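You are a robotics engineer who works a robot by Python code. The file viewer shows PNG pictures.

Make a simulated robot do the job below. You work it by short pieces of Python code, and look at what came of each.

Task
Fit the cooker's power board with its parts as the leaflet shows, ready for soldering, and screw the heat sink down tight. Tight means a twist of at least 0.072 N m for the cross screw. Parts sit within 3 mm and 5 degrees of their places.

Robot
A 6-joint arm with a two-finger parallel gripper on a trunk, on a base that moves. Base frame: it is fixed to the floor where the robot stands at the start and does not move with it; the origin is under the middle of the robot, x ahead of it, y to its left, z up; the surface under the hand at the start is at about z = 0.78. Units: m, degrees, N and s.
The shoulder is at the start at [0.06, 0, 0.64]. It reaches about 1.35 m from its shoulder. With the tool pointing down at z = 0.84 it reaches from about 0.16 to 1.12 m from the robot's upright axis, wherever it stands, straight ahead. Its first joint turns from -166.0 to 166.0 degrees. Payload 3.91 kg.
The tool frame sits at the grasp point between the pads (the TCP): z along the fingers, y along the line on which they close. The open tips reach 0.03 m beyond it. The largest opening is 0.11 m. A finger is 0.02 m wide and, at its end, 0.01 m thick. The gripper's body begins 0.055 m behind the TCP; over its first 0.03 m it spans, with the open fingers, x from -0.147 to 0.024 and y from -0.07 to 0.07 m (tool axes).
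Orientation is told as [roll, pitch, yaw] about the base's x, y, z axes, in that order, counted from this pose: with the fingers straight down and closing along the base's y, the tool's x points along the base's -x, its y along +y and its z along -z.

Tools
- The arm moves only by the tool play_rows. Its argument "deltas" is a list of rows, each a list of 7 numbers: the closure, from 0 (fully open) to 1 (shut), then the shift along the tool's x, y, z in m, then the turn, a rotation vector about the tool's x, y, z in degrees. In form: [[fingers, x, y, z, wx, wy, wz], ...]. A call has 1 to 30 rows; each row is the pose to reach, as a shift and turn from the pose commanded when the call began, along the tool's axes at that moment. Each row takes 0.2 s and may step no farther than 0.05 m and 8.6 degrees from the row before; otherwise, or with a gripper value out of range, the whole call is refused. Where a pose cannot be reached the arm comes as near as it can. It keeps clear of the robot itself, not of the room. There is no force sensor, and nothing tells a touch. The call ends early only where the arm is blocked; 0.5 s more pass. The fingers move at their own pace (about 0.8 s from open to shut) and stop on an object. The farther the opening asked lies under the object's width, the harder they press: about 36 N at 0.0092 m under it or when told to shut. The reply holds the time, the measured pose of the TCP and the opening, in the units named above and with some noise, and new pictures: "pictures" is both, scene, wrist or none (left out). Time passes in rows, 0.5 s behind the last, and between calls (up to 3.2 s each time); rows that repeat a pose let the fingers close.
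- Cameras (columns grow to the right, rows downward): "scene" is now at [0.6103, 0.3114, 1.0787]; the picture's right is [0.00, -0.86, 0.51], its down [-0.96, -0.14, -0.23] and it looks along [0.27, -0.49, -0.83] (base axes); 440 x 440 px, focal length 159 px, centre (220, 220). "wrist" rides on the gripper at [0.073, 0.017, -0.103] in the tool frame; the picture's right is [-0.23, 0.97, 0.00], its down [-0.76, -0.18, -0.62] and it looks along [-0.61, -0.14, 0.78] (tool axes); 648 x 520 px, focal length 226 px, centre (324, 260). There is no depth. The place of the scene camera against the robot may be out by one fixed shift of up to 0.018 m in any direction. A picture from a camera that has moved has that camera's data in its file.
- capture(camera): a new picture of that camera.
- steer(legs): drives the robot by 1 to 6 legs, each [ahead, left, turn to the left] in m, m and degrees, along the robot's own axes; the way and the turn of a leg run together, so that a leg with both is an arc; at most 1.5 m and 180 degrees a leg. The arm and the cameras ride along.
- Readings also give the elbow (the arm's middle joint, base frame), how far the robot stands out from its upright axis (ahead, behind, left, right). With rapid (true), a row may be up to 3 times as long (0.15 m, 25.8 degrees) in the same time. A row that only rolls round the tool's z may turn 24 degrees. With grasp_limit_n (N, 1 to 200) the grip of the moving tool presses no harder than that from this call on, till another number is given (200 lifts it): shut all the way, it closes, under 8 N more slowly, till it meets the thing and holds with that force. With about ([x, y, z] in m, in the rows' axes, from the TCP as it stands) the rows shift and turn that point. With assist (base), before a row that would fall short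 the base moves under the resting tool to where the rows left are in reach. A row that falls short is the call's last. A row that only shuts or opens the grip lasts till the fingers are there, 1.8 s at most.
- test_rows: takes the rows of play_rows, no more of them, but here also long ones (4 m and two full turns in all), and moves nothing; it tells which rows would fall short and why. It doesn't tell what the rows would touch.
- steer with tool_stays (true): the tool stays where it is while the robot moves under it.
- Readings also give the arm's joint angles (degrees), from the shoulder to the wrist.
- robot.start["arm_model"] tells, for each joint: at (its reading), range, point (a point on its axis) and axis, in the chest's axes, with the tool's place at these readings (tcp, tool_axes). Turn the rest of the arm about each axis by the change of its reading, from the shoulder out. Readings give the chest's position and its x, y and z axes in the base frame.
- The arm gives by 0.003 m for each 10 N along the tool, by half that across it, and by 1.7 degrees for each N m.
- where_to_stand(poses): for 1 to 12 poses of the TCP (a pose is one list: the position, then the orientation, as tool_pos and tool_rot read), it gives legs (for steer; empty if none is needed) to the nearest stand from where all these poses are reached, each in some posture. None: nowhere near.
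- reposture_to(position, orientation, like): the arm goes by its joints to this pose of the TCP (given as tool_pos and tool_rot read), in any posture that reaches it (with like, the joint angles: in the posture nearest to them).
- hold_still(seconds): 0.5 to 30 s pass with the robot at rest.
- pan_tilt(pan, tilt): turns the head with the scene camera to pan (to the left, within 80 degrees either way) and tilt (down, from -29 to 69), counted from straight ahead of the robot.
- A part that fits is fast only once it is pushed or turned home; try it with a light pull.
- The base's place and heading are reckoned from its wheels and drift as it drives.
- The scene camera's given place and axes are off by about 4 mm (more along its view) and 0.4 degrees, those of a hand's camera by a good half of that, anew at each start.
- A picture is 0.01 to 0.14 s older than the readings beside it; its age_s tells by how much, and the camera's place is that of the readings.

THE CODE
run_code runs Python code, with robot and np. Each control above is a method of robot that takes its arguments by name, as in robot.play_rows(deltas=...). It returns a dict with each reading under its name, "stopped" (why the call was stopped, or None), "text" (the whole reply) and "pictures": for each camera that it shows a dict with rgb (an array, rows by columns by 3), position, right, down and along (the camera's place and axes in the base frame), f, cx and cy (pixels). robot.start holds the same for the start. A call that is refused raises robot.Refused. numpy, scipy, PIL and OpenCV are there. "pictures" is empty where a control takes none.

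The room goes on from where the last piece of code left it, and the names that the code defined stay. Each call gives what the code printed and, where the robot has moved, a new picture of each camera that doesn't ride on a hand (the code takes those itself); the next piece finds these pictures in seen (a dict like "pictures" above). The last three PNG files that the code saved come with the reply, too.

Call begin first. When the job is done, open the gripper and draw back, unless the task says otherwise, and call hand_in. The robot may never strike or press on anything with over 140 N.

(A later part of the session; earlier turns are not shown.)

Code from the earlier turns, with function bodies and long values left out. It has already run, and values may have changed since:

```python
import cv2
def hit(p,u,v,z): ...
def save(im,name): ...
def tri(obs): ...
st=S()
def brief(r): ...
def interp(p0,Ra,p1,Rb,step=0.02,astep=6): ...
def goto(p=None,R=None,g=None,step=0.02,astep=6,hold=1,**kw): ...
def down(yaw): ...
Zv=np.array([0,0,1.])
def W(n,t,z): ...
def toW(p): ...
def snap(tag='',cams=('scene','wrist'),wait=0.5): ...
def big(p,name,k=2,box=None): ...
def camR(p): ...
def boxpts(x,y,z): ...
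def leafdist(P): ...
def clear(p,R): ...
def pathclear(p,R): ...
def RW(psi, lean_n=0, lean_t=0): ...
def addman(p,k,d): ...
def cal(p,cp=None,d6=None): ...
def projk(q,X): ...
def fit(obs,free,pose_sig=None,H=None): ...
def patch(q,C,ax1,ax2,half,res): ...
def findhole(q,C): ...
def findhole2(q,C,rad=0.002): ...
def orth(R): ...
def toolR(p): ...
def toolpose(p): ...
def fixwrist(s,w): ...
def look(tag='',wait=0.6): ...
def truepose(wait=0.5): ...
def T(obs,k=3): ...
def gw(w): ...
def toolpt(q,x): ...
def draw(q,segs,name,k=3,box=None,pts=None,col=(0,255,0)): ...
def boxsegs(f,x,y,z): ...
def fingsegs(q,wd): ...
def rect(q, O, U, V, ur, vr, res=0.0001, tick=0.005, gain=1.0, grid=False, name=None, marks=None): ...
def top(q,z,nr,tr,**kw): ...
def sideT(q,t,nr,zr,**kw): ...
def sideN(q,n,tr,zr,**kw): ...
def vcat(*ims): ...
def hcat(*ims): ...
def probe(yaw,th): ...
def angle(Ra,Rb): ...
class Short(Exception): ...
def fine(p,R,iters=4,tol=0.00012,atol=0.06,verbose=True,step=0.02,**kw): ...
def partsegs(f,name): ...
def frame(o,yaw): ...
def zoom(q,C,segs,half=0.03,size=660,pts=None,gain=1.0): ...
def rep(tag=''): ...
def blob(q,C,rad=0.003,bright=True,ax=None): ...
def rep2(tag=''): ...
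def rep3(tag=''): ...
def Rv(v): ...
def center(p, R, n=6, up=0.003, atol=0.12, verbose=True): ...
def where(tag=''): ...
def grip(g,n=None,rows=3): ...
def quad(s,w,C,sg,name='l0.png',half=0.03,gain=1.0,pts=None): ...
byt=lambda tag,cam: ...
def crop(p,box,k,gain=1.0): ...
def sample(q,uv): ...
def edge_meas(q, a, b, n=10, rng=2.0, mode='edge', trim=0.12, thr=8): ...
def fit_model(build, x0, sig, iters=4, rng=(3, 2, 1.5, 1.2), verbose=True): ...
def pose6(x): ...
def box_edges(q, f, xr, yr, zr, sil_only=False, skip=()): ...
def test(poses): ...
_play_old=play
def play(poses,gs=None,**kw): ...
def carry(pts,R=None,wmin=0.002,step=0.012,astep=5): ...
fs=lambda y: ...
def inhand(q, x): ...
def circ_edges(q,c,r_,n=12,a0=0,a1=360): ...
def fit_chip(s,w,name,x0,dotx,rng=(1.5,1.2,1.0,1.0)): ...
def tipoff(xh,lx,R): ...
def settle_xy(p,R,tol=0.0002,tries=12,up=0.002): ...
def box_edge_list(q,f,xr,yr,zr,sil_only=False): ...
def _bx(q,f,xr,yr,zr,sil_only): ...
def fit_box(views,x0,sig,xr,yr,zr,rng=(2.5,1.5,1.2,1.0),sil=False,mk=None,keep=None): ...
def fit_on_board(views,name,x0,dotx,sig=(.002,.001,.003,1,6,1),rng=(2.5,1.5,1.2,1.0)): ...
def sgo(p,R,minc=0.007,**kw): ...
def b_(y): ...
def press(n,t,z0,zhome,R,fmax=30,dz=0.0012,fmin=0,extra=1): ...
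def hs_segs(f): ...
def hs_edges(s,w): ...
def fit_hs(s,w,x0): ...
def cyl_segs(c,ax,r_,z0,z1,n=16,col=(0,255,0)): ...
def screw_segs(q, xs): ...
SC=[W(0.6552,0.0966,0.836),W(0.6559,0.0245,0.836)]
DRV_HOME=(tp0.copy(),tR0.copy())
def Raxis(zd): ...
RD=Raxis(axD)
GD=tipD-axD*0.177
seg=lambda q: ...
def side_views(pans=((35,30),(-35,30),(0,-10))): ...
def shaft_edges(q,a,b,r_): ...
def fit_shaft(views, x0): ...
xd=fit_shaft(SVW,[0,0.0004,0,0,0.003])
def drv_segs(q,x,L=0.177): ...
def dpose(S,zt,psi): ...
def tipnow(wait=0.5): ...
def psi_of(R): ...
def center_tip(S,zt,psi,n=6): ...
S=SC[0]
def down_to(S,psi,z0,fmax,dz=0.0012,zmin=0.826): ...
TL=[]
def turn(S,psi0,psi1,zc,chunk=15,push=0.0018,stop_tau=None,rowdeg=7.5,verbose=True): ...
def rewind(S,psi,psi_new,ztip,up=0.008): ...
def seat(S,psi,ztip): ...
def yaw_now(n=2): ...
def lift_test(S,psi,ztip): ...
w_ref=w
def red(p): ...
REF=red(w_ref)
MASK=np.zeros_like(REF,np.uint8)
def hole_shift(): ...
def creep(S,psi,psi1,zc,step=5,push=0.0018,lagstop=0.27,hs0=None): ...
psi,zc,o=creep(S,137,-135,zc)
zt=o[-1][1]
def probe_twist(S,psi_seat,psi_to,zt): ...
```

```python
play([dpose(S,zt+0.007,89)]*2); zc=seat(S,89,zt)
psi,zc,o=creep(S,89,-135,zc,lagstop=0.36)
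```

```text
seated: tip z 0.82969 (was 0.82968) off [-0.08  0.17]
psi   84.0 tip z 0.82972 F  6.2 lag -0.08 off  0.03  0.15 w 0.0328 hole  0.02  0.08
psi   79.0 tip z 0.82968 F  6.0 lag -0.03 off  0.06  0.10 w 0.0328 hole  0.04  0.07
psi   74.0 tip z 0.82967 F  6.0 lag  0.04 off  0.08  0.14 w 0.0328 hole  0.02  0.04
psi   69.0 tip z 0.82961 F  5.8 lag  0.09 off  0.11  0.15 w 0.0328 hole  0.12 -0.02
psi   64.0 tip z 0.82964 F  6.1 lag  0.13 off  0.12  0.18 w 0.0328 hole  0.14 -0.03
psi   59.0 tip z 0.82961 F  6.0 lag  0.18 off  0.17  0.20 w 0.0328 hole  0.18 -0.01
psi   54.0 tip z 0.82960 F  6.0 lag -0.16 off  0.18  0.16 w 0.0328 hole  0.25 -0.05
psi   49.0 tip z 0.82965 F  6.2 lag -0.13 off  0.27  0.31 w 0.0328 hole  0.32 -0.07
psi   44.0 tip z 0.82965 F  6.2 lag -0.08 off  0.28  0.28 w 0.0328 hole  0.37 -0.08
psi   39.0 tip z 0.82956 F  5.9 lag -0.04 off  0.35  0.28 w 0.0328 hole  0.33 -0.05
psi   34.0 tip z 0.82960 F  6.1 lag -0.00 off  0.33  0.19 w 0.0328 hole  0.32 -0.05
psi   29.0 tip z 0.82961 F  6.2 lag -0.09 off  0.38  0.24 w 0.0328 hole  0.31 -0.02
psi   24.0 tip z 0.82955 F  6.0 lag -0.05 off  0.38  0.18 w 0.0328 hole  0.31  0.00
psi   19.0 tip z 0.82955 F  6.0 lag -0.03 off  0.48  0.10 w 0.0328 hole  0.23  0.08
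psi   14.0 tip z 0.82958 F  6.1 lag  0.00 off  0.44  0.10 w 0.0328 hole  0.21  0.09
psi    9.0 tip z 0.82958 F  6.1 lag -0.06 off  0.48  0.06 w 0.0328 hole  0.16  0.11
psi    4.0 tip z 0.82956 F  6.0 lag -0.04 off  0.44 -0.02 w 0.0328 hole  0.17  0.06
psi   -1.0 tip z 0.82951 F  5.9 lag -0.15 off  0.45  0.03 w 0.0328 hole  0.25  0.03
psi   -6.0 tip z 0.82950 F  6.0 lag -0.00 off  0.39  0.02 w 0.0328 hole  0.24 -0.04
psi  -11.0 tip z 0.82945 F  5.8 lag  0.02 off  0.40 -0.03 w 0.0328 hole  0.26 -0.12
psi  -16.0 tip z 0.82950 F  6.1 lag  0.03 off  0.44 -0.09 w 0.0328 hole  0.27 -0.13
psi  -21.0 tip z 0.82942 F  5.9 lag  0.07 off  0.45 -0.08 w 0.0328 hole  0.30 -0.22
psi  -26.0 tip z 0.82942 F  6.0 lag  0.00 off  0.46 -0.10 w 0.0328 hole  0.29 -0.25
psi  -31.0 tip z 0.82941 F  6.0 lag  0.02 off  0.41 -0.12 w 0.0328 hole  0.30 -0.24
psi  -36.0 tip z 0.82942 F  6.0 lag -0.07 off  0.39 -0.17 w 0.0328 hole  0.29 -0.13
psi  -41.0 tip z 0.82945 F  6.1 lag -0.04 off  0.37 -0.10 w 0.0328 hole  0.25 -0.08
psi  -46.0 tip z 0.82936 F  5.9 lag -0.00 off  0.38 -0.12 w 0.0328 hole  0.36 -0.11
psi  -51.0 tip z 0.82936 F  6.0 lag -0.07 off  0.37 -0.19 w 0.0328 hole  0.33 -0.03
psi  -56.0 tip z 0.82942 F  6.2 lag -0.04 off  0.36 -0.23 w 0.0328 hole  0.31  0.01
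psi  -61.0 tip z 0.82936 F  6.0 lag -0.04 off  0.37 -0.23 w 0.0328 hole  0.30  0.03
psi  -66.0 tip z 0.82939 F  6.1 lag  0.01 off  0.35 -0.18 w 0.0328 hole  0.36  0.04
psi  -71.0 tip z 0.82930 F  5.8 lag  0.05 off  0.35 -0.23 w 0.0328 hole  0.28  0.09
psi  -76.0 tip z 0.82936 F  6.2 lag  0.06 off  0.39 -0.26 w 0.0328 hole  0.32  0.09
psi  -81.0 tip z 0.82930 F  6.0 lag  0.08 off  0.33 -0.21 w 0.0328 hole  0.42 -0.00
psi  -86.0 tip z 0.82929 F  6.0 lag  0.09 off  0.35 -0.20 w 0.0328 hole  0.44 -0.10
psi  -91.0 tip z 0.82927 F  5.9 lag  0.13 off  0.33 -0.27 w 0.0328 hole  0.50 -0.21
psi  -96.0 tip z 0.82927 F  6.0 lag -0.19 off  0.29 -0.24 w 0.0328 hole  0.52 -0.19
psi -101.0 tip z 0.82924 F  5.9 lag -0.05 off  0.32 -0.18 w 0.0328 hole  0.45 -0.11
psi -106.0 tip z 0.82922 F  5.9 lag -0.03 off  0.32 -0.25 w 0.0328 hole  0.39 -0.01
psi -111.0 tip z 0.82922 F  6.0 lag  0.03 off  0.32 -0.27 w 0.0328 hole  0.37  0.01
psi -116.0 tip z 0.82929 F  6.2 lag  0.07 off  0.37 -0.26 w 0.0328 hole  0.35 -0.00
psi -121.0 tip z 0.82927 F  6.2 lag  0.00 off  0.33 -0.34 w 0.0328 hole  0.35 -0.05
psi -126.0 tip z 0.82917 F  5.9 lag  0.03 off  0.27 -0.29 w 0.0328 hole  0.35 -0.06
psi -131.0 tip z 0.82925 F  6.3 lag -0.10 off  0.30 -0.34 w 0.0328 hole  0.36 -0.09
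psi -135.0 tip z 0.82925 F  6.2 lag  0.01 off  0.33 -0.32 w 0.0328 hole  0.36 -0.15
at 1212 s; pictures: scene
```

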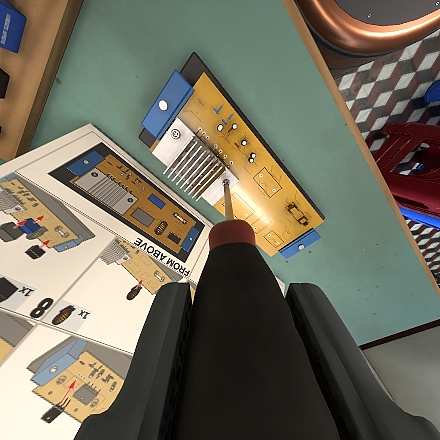

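```python
lift_test(S,psi,o[-1][1])
zc=rewind(S,psi,137,o[-1][1])
psi,zc,o=creep(S,137,-135,zc,lagstop=0.36)
```

```text
yaw engaged -134.994 free -134.956 -> twist -0.022 N m
rewound: off [ 1.34 -0.15  0.5 ]
seated: tip z 0.82925 (was 0.82925) off [-0.08 -0.43]
psi  132.0 tip z 0.82922 F  5.9 lag -0.06 off -0.03 -0.42 w 0.0328 hole  0.35 -0.62
psi  127.0 tip z 0.82920 F  5.9 lag  0.03 off -0.14 -0.45 w 0.0328 hole  0.35 -0.59
psi  122.0 tip z 0.82913 F  5.8 lag  0.10 off -0.10 -0.38 w 0.0328 hole  0.31 -0.50
psi  117.0 tip z 0.82919 F  6.2 lag  0.16 off -0.15 -0.31 w 0.0328 hole  0.26 -0.40
psi  112.0 tip z 0.82918 F  6.2 lag -0.21 off -0.20 -0.28 w 0.0328 hole  0.20 -0.22
psi  107.0 tip z 0.82911 F  5.9 lag -0.16 off -0.26 -0.31 w 0.0328 hole  0.13 -0.22
psi  102.0 tip z 0.82908 F  5.9 lag -0.15 off -0.28 -0.23 w 0.0328 hole  0.14 -0.19
psi   97.0 tip z 0.82908 F  6.0 lag -0.15 off -0.26 -0.15 w 0.0328 hole  0.11 -0.12
psi   92.0 tip z 0.82909 F  6.1 lag -0.06 off -0.27 -0.19 w 0.0328 hole  0.10 -0.07
psi   87.0 tip z 0.82911 F  6.1 lag -0.22 off -0.25 -0.09 w 0.0328 hole  0.18 -0.05
psi   82.0 tip z 0.82905 F  5.9 lag -0.08 off -0.22  0.01 w 0.0328 hole  0.12 -0.05
psi   77.0 tip z 0.82906 F  6.1 lag -0.08 off -0.25  0.01 w 0.0328 hole  0.11 -0.05
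psi   72.0 tip z 0.82906 F  6.0 lag -0.01 off -0.21 -0.03 w 0.0328 hole  0.13 -0.04
psi   67.0 tip z 0.82904 F  6.0 lag  0.04 off -0.16 -0.01 w 0.0328 hole  0.25 -0.11
psi   62.0 tip z 0.82909 F  6.2 lag -0.07 off -0.11  0.04 w 0.0328 hole  0.24 -0.15
psi   57.0 tip z 0.82907 F  6.1 lag -0.02 off -0.07  0.08 w 0.0328 hole  0.27 -0.16
psi   52.0 tip z 0.82897 F  5.8 lag  0.05 off -0.10  0.15 w 0.0328 hole  0.35 -0.19
psi   47.0 tip z 0.82903 F  6.2 lag -0.11 off -0.08  0.16 w 0.0328 hole  0.46 -0.19
psi   42.0 tip z 0.82895 F  5.9 lag -0.07 off  0.05  0.19 w 0.0328 hole  0.44 -0.18
psi   37.0 tip z 0.82898 F  6.1 lag -0.00 off  0.05  0.19 w 0.0328 hole  0.49 -0.15
psi   32.0 tip z 0.82894 F  6.0 lag  0.06 off  0.13  0.23 w 0.0328 hole  0.49 -0.17
psi   27.0 tip z 0.82891 F  5.9 lag  0.13 off  0.16  0.19 w 0.0328 hole  0.46 -0.11
psi   22.0 tip z 0.82896 F  6.2 lag  0.17 off  0.23  0.16 w 0.0328 hole  0.42 -0.09
psi   17.0 tip z 0.82895 F  6.1 lag -0.11 off  0.28  0.22 w 0.0328 hole  0.39  0.01
psi   12.0 tip z 0.82889 F  5.9 lag -0.05 off  0.36  0.14 w 0.0328 hole  0.32  0.06
psi    7.0 tip z 0.82891 F  6.1 lag -0.00 off  0.36  0.13 w 0.0328 hole  0.35 -0.00
psi    2.0 tip z 0.82887 F  5.9 lag -0.06 off  0.43  0.11 w 0.0328 hole  0.43 -0.11
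psi   -3.0 tip z 0.82885 F  5.9 lag  0.00 off  0.40  0.08 w 0.0328 hole  0.41 -0.16
psi   -8.0 tip z 0.82883 F  5.9 lag  0.06 off  0.46  0.02 w 0.0328 hole  0.42 -0.10
psi  -13.0 tip z 0.82888 F  6.2 lag  0.11 off  0.51  0.03 w 0.0328 hole  0.44 -0.17
psi  -18.0 tip z 0.82882 F  6.0 lag  0.22 off  0.48  0.03 w 0.0328 hole  0.47 -0.25
psi  -23.0 tip z 0.82890 F  6.3 lag -0.26 off  0.43  0.01 w 0.0328 hole  0.51 -0.32
psi  -28.0 tip z 0.82887 F  6.2 lag -0.21 off  0.48  0.02 w 0.0328 hole  0.51 -0.33
psi  -33.0 tip z 0.82887 F  6.1 lag  0.01 off  0.47 -0.03 w 0.0328 hole  0.49 -0.28
psi  -38.0 tip z 0.82889 F  6.2 lag  0.06 off  0.48 -0.06 w 0.0328 hole  0.48 -0.20
psi  -43.0 tip z 0.82889 F  6.2 lag -0.20 off  0.48 -0.07 w 0.0328 hole  0.46 -0.14
psi  -48.0 tip z 0.82884 F  6.1 lag -0.10 off  0.42 -0.10 w 0.0328 hole  0.48 -0.09
psi  -53.0 tip z 0.82882 F  6.0 lag  0.00 off  0.51 -0.08 w 0.0328 hole  0.51 -0.06
psi  -58.0 tip z 0.82888 F  6.2 lag  0.09 off  0.47 -0.13 w 0.0328 hole  0.45  0.01
psi  -63.0 tip z 0.82879 F  5.9 lag  0.19 off  0.48 -0.18 w 0.0328 hole  0.50  0.01
psi  -68.0 tip z 0.82886 F  6.2 lag -0.03 off  0.48 -0.18 w 0.0328 hole  0.48  0.08
psi  -73.0 tip z 0.82883 F  6.1 lag  0.10 off  0.48 -0.17 w 0.0328 hole  0.48  0.07
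psi  -78.0 tip z 0.82886 F  6.2 lag  0.20 off  0.48 -0.18 w 0.0328 hole  0.52  0.04
psi  -83.0 tip z 0.82886 F  6.2 lag -0.13 off  0.50 -0.28 w 0.0328 hole  0.60 -0.09
psi  -88.0 tip z 0.82884 F  6.2 lag  0.03 off  0.56 -0.22 w 0.0328 hole  0.62 -0.17
psi  -93.0 tip z 0.82884 F  6.2 lag  0.17 off  0.53 -0.22 w 0.0328 hole  0.70 -0.30
psi  -98.0 tip z 0.82877 F  5.9 lag  0.16 off  0.51 -0.28 w 0.0328 hole  0.70 -0.28
psi -103.0 tip z 0.82877 F  6.0 lag  0.16 off  0.50 -0.25 w 0.0328 hole  0.60 -0.15
psi -108.0 tip z 0.82884 F  6.2 lag -0.17 off  0.57 -0.22 w 0.0328 hole  0.60 -0.14
psi -113.0 tip z 0.82876 F  6.0 lag  0.07 off  0.54 -0.29 w 0.0328 hole  0.62 -0.14
psi -118.0 tip z 0.82877 F  6.1 lag  0.26 off  0.57 -0.29 w 0.0328 hole  0.57 -0.19
psi -123.0 tip z 0.82884 F  6.3 lag  0.25 off  0.56 -0.29 w 0.0328 hole  0.57 -0.21
psi -128.0 tip z 0.82883 F  6.2 lag  0.34 off  0.59 -0.30 w 0.0328 hole  0.58 -0.25
psi -133.0 tip z 0.82883 F  6.2 lag -0.02 off  0.60 -0.31 w 0.0328 hole  0.51 -0.29
psi -135.0 tip z 0.82879 F  6.1 lag  0.11 off  0.61 -0.27 w 0.0328 hole  0.54 -0.30
at 1289 s; pictures: scene
```

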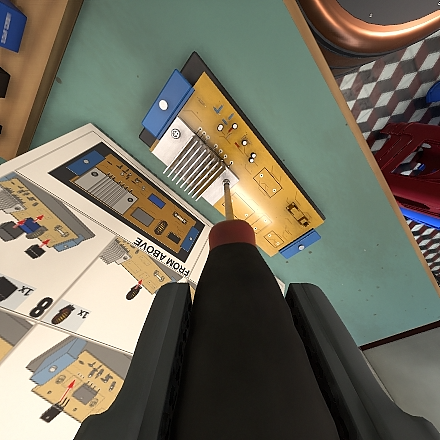

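```python
A=np.array(o); 
for lo,hi in ((132,60),(57,0),(-3,-48),(-53,-93),(-98,-135)):
    m=(A[:,0]<=lo)&(A[:,0]>=hi); print(lo,hi,'mean lag %.3f'%A[m,3].mean(),'slope mm/turn %.2f'%(np.polyfit(A[m,0],A[m,1],1)[0]*360e3))
zt=o[-1][1]
tau=lift_test(S,psi,zt); print(hole_shift())
```

```text
132 60 mean lag -0.059 slope mm/turn 0.81
57 0 mean lag -0.002 slope mm/turn 0.94
-3 -48 mean lag -0.030 slope mm/turn -0.23
-53 -93 mean lag 0.069 slope mm/turn -0.16
-98 -135 mean lag 0.130 slope mm/turn -0.45
yaw engaged -134.991 free -135.039 -> twist 0.028 N m
[ 0.5021 -0.2811]
at 1291 s; pictures: scene
```

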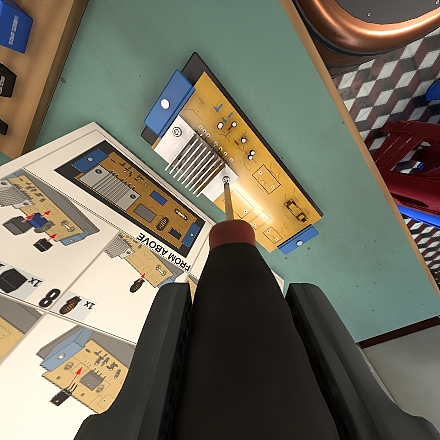

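```python
def yaw0(): return psi_of(toolpose(robot.capture(camera='scene')['pictures']['scene'])[1])
def twist_step(S,psi_seat,psi_to,zt,push=0.0018,series=(0.5,),rowdeg=3.0):
    play([dpose(S,zt+0.007,psi_seat)]*2); seat(S,psi_seat,zt); zc=zt-push
    if push>0.002: play([dpose(S,zc,psi_seat)]*2,tol=(0.03,5))
    k=int(np.ceil(abs(psi_to-psi_seat)/rowdeg))
    play([dpose(S,zc,psi_seat+(psi_to-psi_seat)*j/k) for j in range(1,k+1)],tol=(0.03,5))
    X,tp,tR=tipnow(0); ys=[psi_of(tR)]; hs=hole_shift()
    for dt in series: robot.hold_still(seconds=dt); ys.append(yaw0())
    play([dpose(S,zt+0.001,psi_to),dpose(S,zt+0.004,psi_to),dpose(S,zt+0.007,psi_to),dpose(S,zt+0.007,psi_to)],tol=(0.03,4))
    yf=yaw_now(1)
    print('to %.0f tip z %.5f free lag %.2f twist'%(psi_to,X[2],yf-psi_to),((np.array(ys)-yf)/1.7).round(3),'hole',(hs-hole_shift()).round(2))
    return (np.array(ys)-yf)/1.7,X[2]
zu=zt+0.007
play([dpose(S,zu,-135+272*j/34) for j in range(1,35)]+[dpose(S,zu,137)])
psi=135
for k in range(3):
    tw_,z_=twist_step(S,psi+2,psi-8,zt,series=(0.5,0.5,1,2)); psi-=8
```

```text
seated: tip z 0.82885 (was 0.82879) off [-0.19 -0.69]
to 127 tip z 0.82883 free lag -0.19 twist [0.206 0.129 0.108 0.035 0.003] hole [ 0.04 -0.02]
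seated: tip z 0.82875 (was 0.82879) off [-0.11 -0.54]
to 119 tip z 0.82883 free lag -0.09 twist [0.368 0.116 0.103 0.034 0.005] hole [ 0.04 -0.  ]
seated: tip z 0.82882 (was 0.82879) off [-0.15 -0.3 ]
to 111 tip z 0.82878 free lag 0.08 twist [0.245 0.094 0.032 0.046 0.047] hole [ 0.01 -0.03]
at 1327 s; pictures: scene
```

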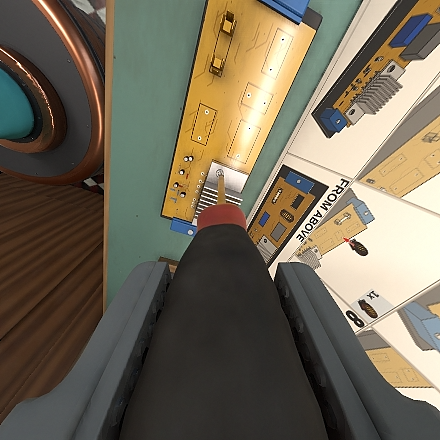

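```python
def control(S,psi_seat,psi_to,zt,series=(0.5,0.5,1,2),rowdeg=3.0):
    zc=zt+0.007
    play([dpose(S,zc,psi_seat)]*4); robot.hold_still(seconds=0.5)
    k=int(np.ceil(abs(psi_to-psi_seat)/rowdeg))
    play([dpose(S,zc,psi_seat+(psi_to-psi_seat)*j/k) for j in range(1,k+1)],tol=(0.03,5))
    ys=[yaw0()]
    for dt in series: robot.hold_still(seconds=dt); ys.append(yaw0())
    play([dpose(S,zc+d,psi_to) for d in (0.002,0.005,0.008,0.008)]); yf=yaw_now(1)
    print('control free lag %.2f'%(yf-psi_to),((np.array(ys)-yf)/1.7).round(3))
for a_ in (127,119,111,103): control(S,a_+10,a_,zt)
play([dpose(S,zt+0.007,111)]*2)
```

```text
Traceback (most recent call last):
  File "code89", line 11, in <module>
    for a_ in (127,119,111,103): control(S,a_+10,a_,zt)
                                 ~~~~~~~^^^^^^^^^^^^^^^
  File "code89", line 4, in control
    play([dpose(S,zc,psi_seat)]*4); robot.hold_still(seconds=0.5)
    ~~~~^^^^^^^^^^^^^^^^^^^^^^^^^^
  File "code37", line 4, in play
    r=_play_old(poses,gs,**kw); LOG.append((r['t'],r['width'],toW(np.array(r['tool_pos'])))); return r
  File "code25", line 12, in play
    r=robot.play_rows(deltas=rows_for(ps,g),**kw)
Refused: row 1 steps farther than a row can; nothing moved
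at 1327 s; pictures: scene
```

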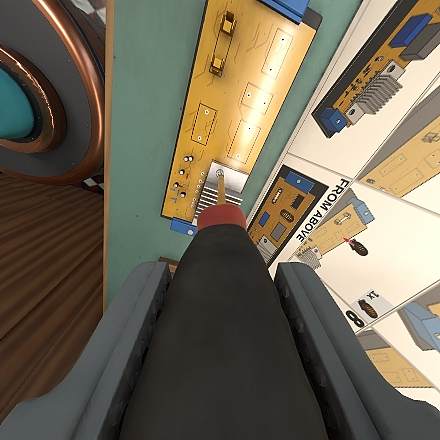

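```python
def spin(S,z,psi_to):
    p0=psi_of(st.R); k=max(1,int(np.ceil(abs(psi_to-p0)/8)))
    play([dpose(S,z,p0+(psi_to-p0)*j/k) for j in range(1,k+1)]+[dpose(S,z,psi_to)])
for a_ in (127,119,111,103):
    spin(S,zt+0.007,a_+10); control(S,a_+10,a_,zt)
spin(S,zt+0.007,111)
```

```text
control free lag -0.02 [ 0.033 -0.001  0.     0.     0.   ]
control free lag 0.02 [-0.018 -0.008 -0.    -0.    -0.   ]
control free lag 0.22 [ 0.01  -0.005 -0.     0.001  0.001]
control free lag 0.14 [ 0.011 -0.005 -0.001  0.    -0.001]
at 1364 s; pictures: scene
```

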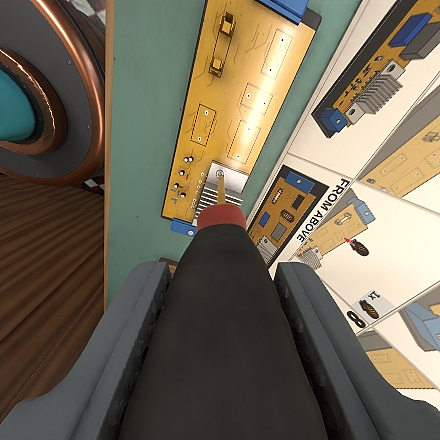

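```python
psi=111
for k in range(3):
    tw_,z_=twist_step(S,psi+1,psi-4,zt,series=(0.5,0.5),rowdeg=0.25); psi-=4
```

```text
seated: tip z 0.82874 (was 0.82879) off [-0.2  -0.23]
to 107 tip z 0.82881 free lag -0.25 twist [0.037 0.015 0.021] hole [ 0.02 -0.03]
seated: tip z 0.82875 (was 0.82879) off [-0.11  0.  ]
to 103 tip z 0.82875 free lag -0.01 twist [ 0.129  0.033 -0.002] hole [ 0.04 -0.05]
seated: tip z 0.82882 (was 0.82879) off [-0.03  0.15]
to 99 tip z 0.82875 free lag 0.09 twist [0.219 0.068 0.04 ] hole [ 0.04 -0.03]
at 1391 s; pictures: scene
```

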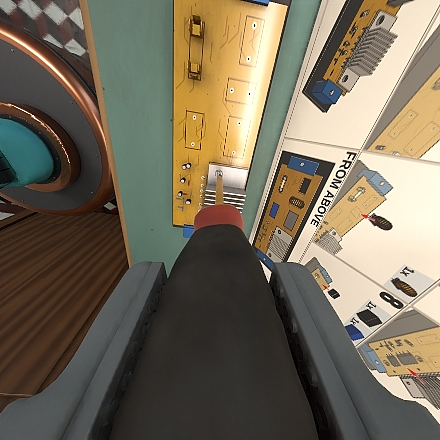

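```python
LEFT_PSI=psi
play([dpose(S,z_,psi) for z_ in (0.845,0.86,0.875,0.885)]); 
spin(S,0.885,90)
S=SC[1]; goto(*dpose(S,0.885,90)); 
center_tip(S,0.842,90)
z,X=down_to(S,90,0.8375,3.5)
def turn2(S,psi,psi1,zc,chunk=45,push=0.0018,taustop=0.15,rowdeg=5,rest=2.0):
    out=[]; zmin=9
    while psi>psi1+1e-6:
        nx=max(psi1,psi-chunk); k=int(np.ceil((psi-nx)/rowdeg))
        play([dpose(S,zc,psi+(nx-psi)*j/k) for j in range(1,k+1)],tol=(0.03,5)); psi=nx
        y0=yaw0(); X,tp,tR=tipnow(rest); tau=((y0-psi_of(tR)+180)%360-180)/1.7; F=(X[2]-zc)/0.0003
        rec=(psi,X[2],F,tau,*(toW(X-S)[:2]*1000),st.last['width']); out.append(rec)
        print('psi %6.1f tip z %.5f F %4.1f twist %6.3f off %5.2f %5.2f w %.4f'%rec)
        zmin=min(zmin,X[2])
        if tau>taustop or X[2]>zmin+0.0002 or np.hypot(rec[4],rec[5])>2: print('stop'); break
        zc=min(zc,X[2]-push)
    return psi,zc,out
psi,zc,o=turn2(S,90,75,X[2]-0.0018,chunk=15)
psi,zc,o=turn2(S,psi,-135,zc)
```

```text
bias [0.88 1.14 1.08] [-0.07 -0.   -0.13] sd [0.3  0.24 0.36] [0.16 0.12 0.03]
  final [-0.44  0.14 -0.44] [ 0.05 -0.09  0.  ] tries 10
  tip err [-0.15  0.28 -0.44]
cmd 0.8363 tip z 0.8360 off [ 0.08 -0.21] F -1
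cmd 0.8351 tip z 0.8348 off [-0.49 -0.35] F -1
cmd 0.8339 tip z 0.8342 off [-0.23  0.11] F 1
cmd 0.8327 tip z 0.8330 off [0.02 0.27] F 1
cmd 0.8315 tip z 0.8328 off [-0.01  0.3 ] F 4
psi   75.0 tip z 0.83206 F  3.4 twist  0.041 off  0.05  0.32 w 0.0327
psi   30.0 tip z 0.83197 F  5.7 twist  0.052 off  0.23  0.26 w 0.0327
psi  -15.0 tip z 0.83182 F  5.5 twist  0.056 off  0.38  0.03 w 0.0327
psi  -60.0 tip z 0.83172 F  5.7 twist  0.044 off  0.29 -0.21 w 0.0327
psi -105.0 tip z 0.83164 F  5.7 twist  0.051 off  0.12 -0.28 w 0.0327
psi -135.0 tip z 0.83151 F  5.6 twist  0.030 off -0.03 -0.25 w 0.0327
at 1452 s; pictures: scene
```

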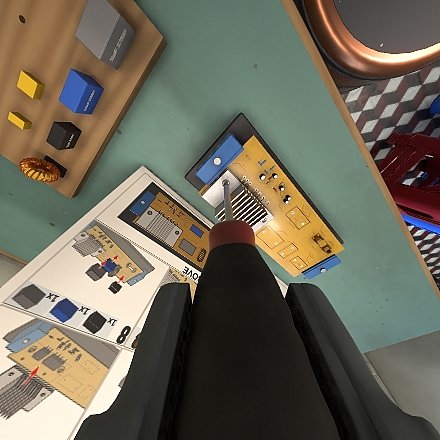

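```python
for k in range(4):
    zc=rewind(S,psi,137,o[-1][1])
    psi,zc,o=turn2(S,137,-135,zc,chunk=68 if k<3 else 34,taustop=0.11)
    if psi>-135: break
```

```text
rewound: off [-0.58 -1.06 -0.49]
seated: tip z 0.83157 (was 0.83151) off [-0.17  0.  ]
psi   69.0 tip z 0.83143 F  5.7 twist  0.063 off -0.14  0.22 w 0.0327
psi    1.0 tip z 0.83124 F  5.4 twist  0.025 off  0.27  0.32 w 0.0327
psi  -67.0 tip z 0.83110 F  5.5 twist  0.026 off  0.42 -0.15 w 0.0327
psi -135.0 tip z 0.83096 F  5.6 twist  0.047 off  0.11 -0.40 w 0.0327
rewound: off [-0.51 -0.17 -0.57]
seated: tip z 0.83095 (was 0.83096) off [-0.28  0.02]
psi   69.0 tip z 0.83076 F  5.3 twist  0.065 off  0.00  0.23 w 0.0326
psi    1.0 tip z 0.83067 F  5.7 twist  0.026 off  0.21  0.23 w 0.0326
psi  -67.0 tip z 0.83053 F  5.5 twist  0.028 off  0.39  0.05 w 0.0326
psi -135.0 tip z 0.83038 F  5.5 twist  0.025 off  0.19 -0.25 w 0.0326
rewound: off [ 0.29 -0.07 -0.37]
seated: tip z 0.83034 (was 0.83038) off [-0.3  -0.14]
psi   69.0 tip z 0.83021 F  5.4 twist  0.051 off -0.24  0.35 w 0.0326
psi    1.0 tip z 0.83007 F  5.5 twist  0.057 off  0.18  0.45 w 0.0326
psi  -67.0 tip z 0.82990 F  5.4 twist  0.056 off  0.47  0.13 w 0.0326
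psi -135.0 tip z 0.82980 F  5.7 twist  0.028 off  0.25 -0.26 w 0.0326
rewound: off [-0.57 -0.52 -0.03]
seated: tip z 0.82974 (was 0.82980) off [-0.37 -0.18]
psi  103.0 tip z 0.82965 F  5.5 twist  0.051 off -0.39  0.16 w 0.0326
psi   69.0 tip z 0.82957 F  5.7 twist  0.024 off -0.18  0.38 w 0.0326
psi   35.0 tip z 0.82957 F  6.0 twist  0.034 off  0.01  0.56 w 0.0326
psi    1.0 tip z 0.82944 F  5.6 twist  0.058 off  0.33  0.52 w 0.0326
psi  -33.0 tip z 0.82936 F  5.7 twist  0.032 off  0.48  0.34 w 0.0326
psi  -67.0 tip z 0.82925 F  5.6 twist  0.049 off  0.59  0.06 w 0.0326
psi -101.0 tip z 0.82920 F  5.9 twist  0.044 off  0.54 -0.17 w 0.0326
psi -135.0 tip z 0.82910 F  5.7 twist  0.050 off  0.24 -0.42 w 0.0326
at 1591 s; pictures: scene
```

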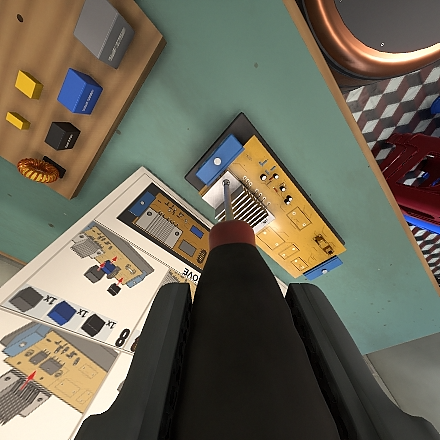

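```python
zc=rewind(S,psi,137,o[-1][1])
psi,zc,o=turn2(S,137,-135,zc,chunk=10,taustop=0.22,rowdeg=3.4)
```

```text
rewound: off [-0.3  -0.18 -0.5 ]
seated: tip z 0.82916 (was 0.82910) off [-0.14 -0.16]
psi  127.0 tip z 0.82909 F  6.0 twist  0.024 off -0.17 -0.12 w 0.0326
psi  117.0 tip z 0.82905 F  5.9 twist  0.038 off -0.17 -0.04 w 0.0326
psi  107.0 tip z 0.82904 F  6.0 twist  0.030 off -0.18 -0.07 w 0.0326
psi   97.0 tip z 0.82905 F  6.0 twist  0.027 off -0.21  0.03 w 0.0326
psi   87.0 tip z 0.82900 F  5.8 twist  0.017 off -0.21  0.05 w 0.0326
psi   77.0 tip z 0.82900 F  6.0 twist  0.061 off -0.25  0.08 w 0.0326
psi   67.0 tip z 0.82893 F  5.8 twist  0.047 off -0.20  0.12 w 0.0326
psi   57.0 tip z 0.82894 F  6.0 twist  0.058 off -0.19  0.16 w 0.0326
psi   47.0 tip z 0.82895 F  6.0 twist  0.031 off -0.22  0.17 w 0.0326
psi   37.0 tip z 0.82893 F  6.0 twist  0.056 off -0.18  0.23 w 0.0326
psi   27.0 tip z 0.82884 F  5.7 twist  0.037 off -0.15  0.34 w 0.0326
psi   17.0 tip z 0.82883 F  6.0 twist  0.047 off -0.10  0.35 w 0.0326
psi    7.0 tip z 0.82883 F  6.0 twist  0.038 off -0.02  0.33 w 0.0326
psi   -3.0 tip z 0.82882 F  6.0 twist  0.056 off  0.20  0.41 w 0.0326
psi  -13.0 tip z 0.82882 F  6.0 twist  0.041 off  0.30  0.42 w 0.0326
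psi  -23.0 tip z 0.82876 F  5.8 twist  0.072 off  0.25  0.38 w 0.0326
psi  -33.0 tip z 0.82882 F  6.2 twist  0.083 off  0.33  0.40 w 0.0326
psi  -43.0 tip z 0.82876 F  6.0 twist  0.074 off  0.43  0.35 w 0.0326
psi  -53.0 tip z 0.82878 F  6.1 twist  0.111 off  0.44  0.28 w 0.0326
psi  -63.0 tip z 0.82872 F  5.9 twist  0.067 off  0.47  0.26 w 0.0326
psi  -73.0 tip z 0.82875 F  6.1 twist  0.160 off  0.52  0.12 w 0.0326
psi  -83.0 tip z 0.82875 F  6.1 twist  0.157 off  0.54  0.10 w 0.0326
psi  -93.0 tip z 0.82871 F  5.9 twist  0.145 off  0.53  0.04 w 0.0326
psi -103.0 tip z 0.82873 F  6.1 twist  0.144 off  0.50 -0.02 w 0.0326
psi -113.0 tip z 0.82869 F  5.9 twist  0.206 off  0.55 -0.02 w 0.0326
psi -123.0 tip z 0.82874 F  6.2 twist  0.181 off  0.46 -0.13 w 0.0326
psi -133.0 tip z 0.82873 F  6.1 twist  0.248 off  0.39 -0.16 w 0.0326
stop
at 1684 s; pictures: scene
```

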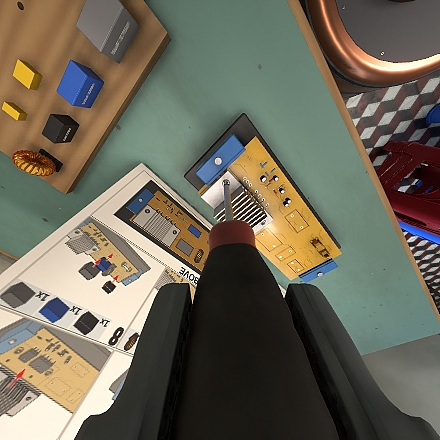

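```python
zt=o[-1][1]
play([dpose(S,z_,psi) for z_ in (zt+0.001,zt+0.004,zt+0.01,0.85,0.865,0.885,0.885)],tol=(0.03,4))
spin(S,0.885,0)
carry([(W(0.62,0.25,1.06),RW(0)),(W(0.60,0.44,1.04),RW(0)),(W(0.60,0.44,1.0),RW(0))],wmin=0.025,step=0.02)
SV2=side_views(); xd2=fit_shaft(SV2,xd)
s=SV2[0]; C=toolpt(s,[0,0,0.165])
save(hcat(*[zoom(q,C,drv_segs(q,xd2),0.025,440) for q in SV2[2:]]),'l0.png')
carry([(W(0.57,0.44,0.99),RW(0,-30)),(W(0.56,0.44,0.93),RW(0,-60)),(W(0.545,0.44,0.87),RD),(GD+Zv*0.02,RD)],wmin=0.025,step=0.015)
center(GD+Zv*0.012,RD,n=4,atol=0.2)
goto(GD+Zv*0.0003,step=0.002); where()
grip(gw(0.05),rows=6); robot.hold_still(seconds=1.5)
goto(GD+Zv*0.06,step=0.006)
sgo(W(0.53,0.44,0.89),RW(0,-50),astep=8); E2=look('drvlay')
save(hcat(top(E2[0],0.796,(0.49,0.73),(0.41,0.47),res=0.0003,tick=0.01),top(E2[0],0.7855,(0.49,0.73),(0.41,0.47),res=0.0003,tick=0.01)),'l1.png')
```

```text
at [0.621 0.249 1.061] w 0.0326
 at [0.601 0.439 1.04 ] w 0.0326
 at [0.601 0.441 1.   ] w 0.0326
fit n 153 med px 0.06
shaft [ 0.28 -0.28 -0.24  0.22  2.99]
 at [0.57  0.441 0.99 ] w 0.0326
 at [0.56  0.441 0.932] w 0.0326
 at [0.545 0.44  0.87 ] w 0.0326
 at [0.542 0.441 0.817] w 0.0326
  bias [0.17 0.72 0.15] [-0.09 -0.07  0.14] sd [0.1  0.31 0.1 ] [0.09 0.11 0.01]
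  final [-0.58  0.24 -0.04] [-0.07  0.02 -0.13] tries 5
 true [0.5407 0.4406 0.796 ] err [-0.63 -0.11 -0.07] rot [-0.07 -0.17 -0.14] w 0.0326
width 0.0505 None
at 1737 s; pictures: scene, l0.png, l1.png
```

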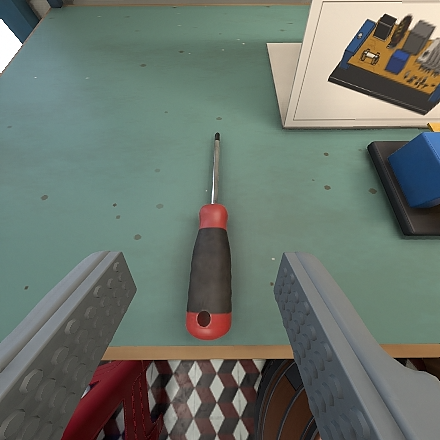

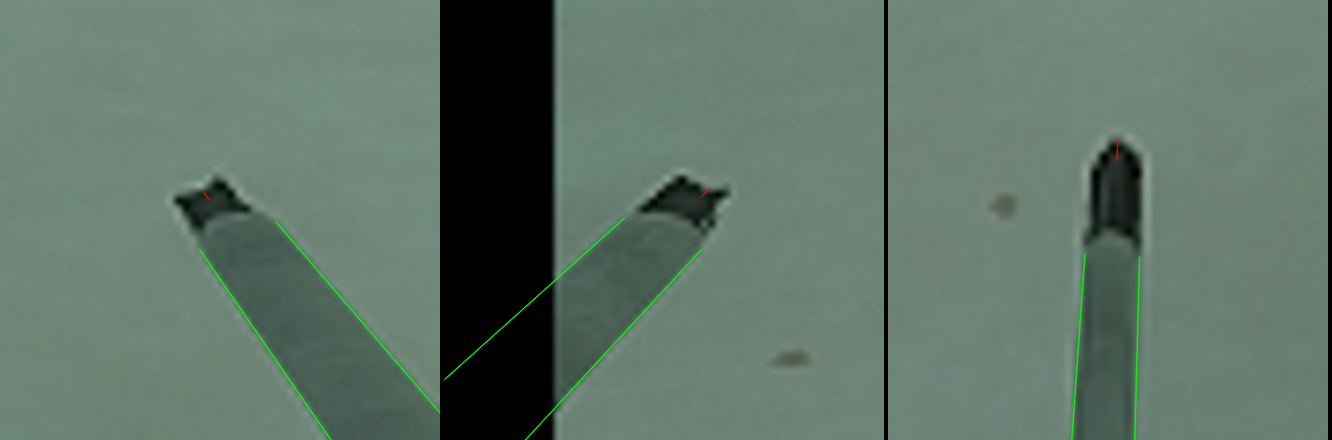

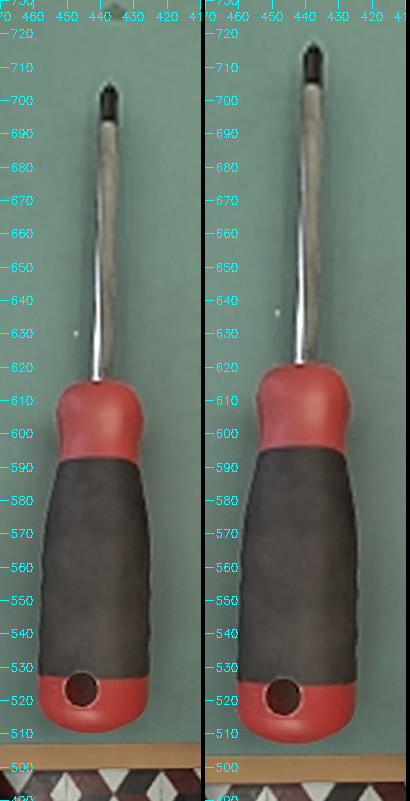

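```python
import inspect
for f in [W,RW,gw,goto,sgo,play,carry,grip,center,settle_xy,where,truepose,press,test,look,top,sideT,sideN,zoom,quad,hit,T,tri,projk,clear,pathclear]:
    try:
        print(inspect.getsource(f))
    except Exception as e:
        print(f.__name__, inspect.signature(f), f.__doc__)
```

```text
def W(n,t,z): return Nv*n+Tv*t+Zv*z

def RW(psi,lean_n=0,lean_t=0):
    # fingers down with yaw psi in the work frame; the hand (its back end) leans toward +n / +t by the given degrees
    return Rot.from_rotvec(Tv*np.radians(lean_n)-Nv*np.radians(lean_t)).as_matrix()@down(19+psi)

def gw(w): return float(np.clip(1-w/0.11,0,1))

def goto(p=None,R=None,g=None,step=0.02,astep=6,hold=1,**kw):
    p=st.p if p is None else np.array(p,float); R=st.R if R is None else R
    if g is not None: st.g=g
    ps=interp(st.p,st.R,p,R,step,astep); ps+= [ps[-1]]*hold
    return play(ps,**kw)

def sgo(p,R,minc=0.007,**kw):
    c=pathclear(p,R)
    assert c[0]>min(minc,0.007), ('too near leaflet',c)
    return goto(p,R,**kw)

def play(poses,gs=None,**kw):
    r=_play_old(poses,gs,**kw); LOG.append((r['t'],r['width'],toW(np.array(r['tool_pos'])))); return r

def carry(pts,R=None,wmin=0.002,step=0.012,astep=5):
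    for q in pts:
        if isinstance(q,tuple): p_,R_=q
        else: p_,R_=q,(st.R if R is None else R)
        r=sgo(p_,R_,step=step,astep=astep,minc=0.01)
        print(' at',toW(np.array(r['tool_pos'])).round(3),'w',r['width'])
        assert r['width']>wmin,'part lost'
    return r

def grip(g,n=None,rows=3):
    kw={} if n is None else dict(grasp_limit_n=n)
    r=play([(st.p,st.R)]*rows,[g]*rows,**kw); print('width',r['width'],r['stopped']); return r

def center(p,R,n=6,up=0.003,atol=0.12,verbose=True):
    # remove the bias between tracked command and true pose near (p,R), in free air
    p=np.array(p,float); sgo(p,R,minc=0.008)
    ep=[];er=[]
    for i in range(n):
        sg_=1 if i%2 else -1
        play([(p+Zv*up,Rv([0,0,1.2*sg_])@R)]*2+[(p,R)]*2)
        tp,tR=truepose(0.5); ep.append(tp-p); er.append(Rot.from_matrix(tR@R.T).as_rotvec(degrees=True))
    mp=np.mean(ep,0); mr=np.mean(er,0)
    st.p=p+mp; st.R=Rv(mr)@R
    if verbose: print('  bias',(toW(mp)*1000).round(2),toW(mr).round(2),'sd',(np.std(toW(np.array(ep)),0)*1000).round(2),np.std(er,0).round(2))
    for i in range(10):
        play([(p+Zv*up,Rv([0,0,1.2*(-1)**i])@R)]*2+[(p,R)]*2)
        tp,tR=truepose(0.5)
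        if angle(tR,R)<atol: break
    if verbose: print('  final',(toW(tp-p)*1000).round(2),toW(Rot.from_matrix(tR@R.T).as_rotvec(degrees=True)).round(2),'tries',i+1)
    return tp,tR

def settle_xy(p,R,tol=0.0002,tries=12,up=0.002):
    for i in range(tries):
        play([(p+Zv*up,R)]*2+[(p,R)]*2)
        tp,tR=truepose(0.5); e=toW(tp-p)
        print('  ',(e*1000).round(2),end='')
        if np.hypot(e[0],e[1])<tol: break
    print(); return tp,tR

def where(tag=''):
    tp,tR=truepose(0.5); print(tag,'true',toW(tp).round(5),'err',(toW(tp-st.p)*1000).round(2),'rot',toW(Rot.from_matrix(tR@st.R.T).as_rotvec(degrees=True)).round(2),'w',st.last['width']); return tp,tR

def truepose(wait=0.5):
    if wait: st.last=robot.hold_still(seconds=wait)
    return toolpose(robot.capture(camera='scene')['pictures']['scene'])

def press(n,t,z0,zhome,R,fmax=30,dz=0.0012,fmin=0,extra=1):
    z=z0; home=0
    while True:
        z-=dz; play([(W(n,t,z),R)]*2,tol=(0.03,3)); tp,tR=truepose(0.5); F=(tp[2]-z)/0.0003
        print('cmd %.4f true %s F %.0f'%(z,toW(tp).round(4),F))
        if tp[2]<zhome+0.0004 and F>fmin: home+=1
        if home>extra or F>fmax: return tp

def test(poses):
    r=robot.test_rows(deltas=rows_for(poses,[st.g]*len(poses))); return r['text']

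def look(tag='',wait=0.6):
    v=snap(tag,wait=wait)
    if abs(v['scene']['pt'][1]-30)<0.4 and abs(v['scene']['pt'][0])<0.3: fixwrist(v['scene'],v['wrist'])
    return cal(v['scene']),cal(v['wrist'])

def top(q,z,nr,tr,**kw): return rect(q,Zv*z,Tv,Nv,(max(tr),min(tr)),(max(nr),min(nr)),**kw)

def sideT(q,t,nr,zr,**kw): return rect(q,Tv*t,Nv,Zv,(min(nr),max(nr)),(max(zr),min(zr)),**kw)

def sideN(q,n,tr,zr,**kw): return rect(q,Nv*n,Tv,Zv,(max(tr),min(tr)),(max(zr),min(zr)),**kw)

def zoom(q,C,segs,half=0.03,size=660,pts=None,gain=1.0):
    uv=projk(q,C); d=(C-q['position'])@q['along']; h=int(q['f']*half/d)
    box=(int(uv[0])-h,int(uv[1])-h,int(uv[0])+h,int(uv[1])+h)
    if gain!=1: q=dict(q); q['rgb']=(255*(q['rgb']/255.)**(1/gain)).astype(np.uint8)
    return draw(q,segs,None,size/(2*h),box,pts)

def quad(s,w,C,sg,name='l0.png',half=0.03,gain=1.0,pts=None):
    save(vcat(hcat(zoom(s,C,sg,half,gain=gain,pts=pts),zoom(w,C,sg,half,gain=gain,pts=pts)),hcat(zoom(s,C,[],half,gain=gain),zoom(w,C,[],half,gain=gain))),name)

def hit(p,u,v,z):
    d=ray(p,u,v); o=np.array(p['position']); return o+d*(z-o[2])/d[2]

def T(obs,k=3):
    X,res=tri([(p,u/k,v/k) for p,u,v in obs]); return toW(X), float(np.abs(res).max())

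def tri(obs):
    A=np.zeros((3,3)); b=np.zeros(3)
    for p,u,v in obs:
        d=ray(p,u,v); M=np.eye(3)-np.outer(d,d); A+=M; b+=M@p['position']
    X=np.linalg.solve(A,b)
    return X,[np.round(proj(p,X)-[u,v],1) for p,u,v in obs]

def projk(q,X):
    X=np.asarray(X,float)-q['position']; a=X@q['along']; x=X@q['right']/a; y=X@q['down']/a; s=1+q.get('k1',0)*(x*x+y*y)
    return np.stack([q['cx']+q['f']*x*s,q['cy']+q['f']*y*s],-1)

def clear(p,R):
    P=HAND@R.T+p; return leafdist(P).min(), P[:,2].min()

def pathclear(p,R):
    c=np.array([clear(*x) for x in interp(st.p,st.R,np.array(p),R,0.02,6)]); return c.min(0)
at 1737 s; pictures: none, as the robot has not moved
```

```python
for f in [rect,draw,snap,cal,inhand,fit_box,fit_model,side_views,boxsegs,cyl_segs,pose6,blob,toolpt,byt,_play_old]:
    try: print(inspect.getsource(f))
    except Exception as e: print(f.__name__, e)
print(toW(st.p), st.g)
r=sgo(W(0.55,0.441,0.89),RW(0,-20),g=gw(0.06))
s,w=look('drv_back0')
save(hcat(big(s['rgb'],1.5),big(w['rgb'],1.3)),'l0.png')
```

```text
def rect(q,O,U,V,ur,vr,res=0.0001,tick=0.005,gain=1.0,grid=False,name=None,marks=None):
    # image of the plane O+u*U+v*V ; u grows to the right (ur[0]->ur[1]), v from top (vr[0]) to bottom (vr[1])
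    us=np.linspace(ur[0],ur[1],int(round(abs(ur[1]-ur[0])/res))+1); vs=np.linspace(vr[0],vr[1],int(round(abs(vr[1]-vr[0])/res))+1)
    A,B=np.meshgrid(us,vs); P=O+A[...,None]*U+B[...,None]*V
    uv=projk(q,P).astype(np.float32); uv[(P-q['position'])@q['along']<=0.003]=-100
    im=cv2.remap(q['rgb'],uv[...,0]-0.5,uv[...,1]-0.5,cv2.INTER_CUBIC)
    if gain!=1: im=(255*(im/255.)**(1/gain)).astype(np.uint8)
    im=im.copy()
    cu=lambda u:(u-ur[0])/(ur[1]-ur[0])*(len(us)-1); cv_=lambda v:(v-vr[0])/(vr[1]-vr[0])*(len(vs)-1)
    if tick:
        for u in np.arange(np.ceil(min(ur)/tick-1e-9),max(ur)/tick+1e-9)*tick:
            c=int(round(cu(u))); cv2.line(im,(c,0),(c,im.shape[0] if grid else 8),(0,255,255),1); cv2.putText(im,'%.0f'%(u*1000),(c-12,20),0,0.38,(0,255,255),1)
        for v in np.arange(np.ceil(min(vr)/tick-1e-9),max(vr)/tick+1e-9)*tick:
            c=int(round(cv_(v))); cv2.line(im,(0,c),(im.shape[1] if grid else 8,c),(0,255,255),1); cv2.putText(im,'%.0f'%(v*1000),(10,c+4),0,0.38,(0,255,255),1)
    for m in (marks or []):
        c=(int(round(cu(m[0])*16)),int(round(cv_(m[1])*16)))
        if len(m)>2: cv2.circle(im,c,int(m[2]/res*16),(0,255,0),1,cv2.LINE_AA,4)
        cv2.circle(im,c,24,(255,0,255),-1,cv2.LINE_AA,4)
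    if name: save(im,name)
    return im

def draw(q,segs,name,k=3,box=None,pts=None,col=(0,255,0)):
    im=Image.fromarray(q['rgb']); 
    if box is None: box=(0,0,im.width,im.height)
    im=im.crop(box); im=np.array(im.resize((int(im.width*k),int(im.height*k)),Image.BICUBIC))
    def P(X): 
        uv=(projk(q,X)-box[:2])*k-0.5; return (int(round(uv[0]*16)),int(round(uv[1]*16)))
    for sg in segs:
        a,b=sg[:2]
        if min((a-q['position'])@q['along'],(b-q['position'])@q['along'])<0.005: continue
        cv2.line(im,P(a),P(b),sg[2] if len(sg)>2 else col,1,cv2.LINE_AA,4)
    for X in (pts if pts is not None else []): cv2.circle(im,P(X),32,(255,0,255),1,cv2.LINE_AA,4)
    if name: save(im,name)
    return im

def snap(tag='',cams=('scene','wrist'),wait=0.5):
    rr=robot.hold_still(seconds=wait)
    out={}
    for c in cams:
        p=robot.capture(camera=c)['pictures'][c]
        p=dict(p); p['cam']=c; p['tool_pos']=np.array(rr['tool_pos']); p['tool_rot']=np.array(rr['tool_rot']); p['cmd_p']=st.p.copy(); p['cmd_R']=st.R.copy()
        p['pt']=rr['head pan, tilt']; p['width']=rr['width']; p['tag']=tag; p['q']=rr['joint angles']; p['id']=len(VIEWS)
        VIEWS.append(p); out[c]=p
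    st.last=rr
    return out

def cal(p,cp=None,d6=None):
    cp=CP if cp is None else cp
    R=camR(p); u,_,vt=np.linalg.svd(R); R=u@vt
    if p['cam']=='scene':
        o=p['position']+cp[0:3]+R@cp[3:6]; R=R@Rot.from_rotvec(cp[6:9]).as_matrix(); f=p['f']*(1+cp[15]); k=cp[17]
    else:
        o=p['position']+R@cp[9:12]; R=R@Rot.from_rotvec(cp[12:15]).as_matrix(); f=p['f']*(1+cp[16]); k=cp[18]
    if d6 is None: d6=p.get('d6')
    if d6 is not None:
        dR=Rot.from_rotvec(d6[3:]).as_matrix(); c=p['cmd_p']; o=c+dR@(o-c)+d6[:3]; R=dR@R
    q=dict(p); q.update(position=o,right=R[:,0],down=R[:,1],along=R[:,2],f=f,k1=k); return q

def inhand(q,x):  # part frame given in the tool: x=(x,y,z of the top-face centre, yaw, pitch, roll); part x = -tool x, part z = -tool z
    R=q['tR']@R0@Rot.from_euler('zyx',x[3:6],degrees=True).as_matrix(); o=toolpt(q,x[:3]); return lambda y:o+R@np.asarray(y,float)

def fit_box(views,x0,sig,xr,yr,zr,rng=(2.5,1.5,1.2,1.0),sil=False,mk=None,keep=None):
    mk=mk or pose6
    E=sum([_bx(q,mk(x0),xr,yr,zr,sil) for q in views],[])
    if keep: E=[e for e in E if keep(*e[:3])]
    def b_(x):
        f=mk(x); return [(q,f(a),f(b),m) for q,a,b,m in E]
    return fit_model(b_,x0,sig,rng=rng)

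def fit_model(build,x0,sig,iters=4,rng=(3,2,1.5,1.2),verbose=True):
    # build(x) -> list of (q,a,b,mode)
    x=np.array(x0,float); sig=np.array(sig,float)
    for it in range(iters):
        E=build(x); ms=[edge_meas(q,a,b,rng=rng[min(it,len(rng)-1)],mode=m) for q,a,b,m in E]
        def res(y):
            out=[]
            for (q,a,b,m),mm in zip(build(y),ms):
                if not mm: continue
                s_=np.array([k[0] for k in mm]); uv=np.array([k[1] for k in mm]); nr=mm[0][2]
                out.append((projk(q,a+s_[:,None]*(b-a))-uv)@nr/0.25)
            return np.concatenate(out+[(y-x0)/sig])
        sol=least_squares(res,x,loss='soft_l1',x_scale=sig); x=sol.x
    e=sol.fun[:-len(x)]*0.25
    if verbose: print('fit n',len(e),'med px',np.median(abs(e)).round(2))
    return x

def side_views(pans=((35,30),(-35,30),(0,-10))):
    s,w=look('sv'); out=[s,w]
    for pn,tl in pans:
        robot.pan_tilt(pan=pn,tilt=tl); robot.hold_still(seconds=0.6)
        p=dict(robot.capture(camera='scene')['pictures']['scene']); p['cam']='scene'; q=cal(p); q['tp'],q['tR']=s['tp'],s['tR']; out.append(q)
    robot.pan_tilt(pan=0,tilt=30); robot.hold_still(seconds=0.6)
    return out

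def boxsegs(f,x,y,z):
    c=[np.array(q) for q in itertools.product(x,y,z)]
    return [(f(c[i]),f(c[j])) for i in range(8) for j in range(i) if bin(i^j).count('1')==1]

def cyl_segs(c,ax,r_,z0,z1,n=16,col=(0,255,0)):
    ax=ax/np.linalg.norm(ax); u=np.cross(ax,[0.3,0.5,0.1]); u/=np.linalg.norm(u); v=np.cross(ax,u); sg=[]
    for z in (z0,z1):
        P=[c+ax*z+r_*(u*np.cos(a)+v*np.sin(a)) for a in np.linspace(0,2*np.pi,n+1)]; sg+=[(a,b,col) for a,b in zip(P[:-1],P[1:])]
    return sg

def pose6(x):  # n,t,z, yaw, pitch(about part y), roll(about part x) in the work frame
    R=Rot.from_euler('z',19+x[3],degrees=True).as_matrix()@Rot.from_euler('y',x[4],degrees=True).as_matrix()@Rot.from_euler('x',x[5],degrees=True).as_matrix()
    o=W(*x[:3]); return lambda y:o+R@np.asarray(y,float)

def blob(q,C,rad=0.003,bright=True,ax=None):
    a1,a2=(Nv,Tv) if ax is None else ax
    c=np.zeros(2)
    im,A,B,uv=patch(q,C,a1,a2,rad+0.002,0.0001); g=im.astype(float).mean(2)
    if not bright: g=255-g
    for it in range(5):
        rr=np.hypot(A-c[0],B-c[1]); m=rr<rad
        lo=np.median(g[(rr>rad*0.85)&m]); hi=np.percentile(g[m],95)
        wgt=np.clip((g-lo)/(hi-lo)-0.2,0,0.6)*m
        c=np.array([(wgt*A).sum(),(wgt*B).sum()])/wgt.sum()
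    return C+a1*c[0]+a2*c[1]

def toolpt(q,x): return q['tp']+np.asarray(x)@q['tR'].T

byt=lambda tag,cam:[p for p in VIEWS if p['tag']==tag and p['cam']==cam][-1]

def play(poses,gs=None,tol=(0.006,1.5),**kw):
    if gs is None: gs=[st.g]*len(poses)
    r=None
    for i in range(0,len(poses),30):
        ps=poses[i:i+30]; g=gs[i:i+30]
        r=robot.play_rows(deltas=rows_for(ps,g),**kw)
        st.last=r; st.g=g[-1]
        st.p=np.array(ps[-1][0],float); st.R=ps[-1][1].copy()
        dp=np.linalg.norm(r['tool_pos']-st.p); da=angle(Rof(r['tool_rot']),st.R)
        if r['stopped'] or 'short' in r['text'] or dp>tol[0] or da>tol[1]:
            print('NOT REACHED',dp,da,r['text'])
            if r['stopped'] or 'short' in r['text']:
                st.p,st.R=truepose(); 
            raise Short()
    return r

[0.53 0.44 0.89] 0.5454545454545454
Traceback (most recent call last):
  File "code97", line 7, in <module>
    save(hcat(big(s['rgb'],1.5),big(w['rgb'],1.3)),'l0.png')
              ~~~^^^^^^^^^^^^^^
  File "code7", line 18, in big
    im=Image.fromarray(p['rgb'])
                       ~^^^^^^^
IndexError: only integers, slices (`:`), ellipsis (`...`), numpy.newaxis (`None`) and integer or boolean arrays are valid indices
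at 1740 s; pictures: scene
```

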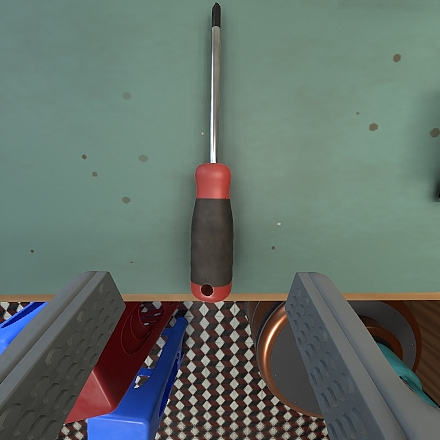

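```python
a=top(s,0.797,(0.49,0.73),(0.40,0.48),res=0.0003,tick=0.01)
b=top(w,0.797,(0.49,0.73),(0.40,0.48),res=0.0003,tick=0.01)
save(hcat(a,b),'l0.png')
print(toW(DRV_HOME) if isinstance(DRV_HOME,np.ndarray) else DRV_HOME)
```

```text
(array([0.5568, 0.0915, 0.8131]), array([[-0.3274,  0.9449,  0.001 ],
       [ 0.9449,  0.3274, -0.0007],
       [-0.001 ,  0.0007, -1.    ]]))
at 1740 s; pictures: l0.png
```

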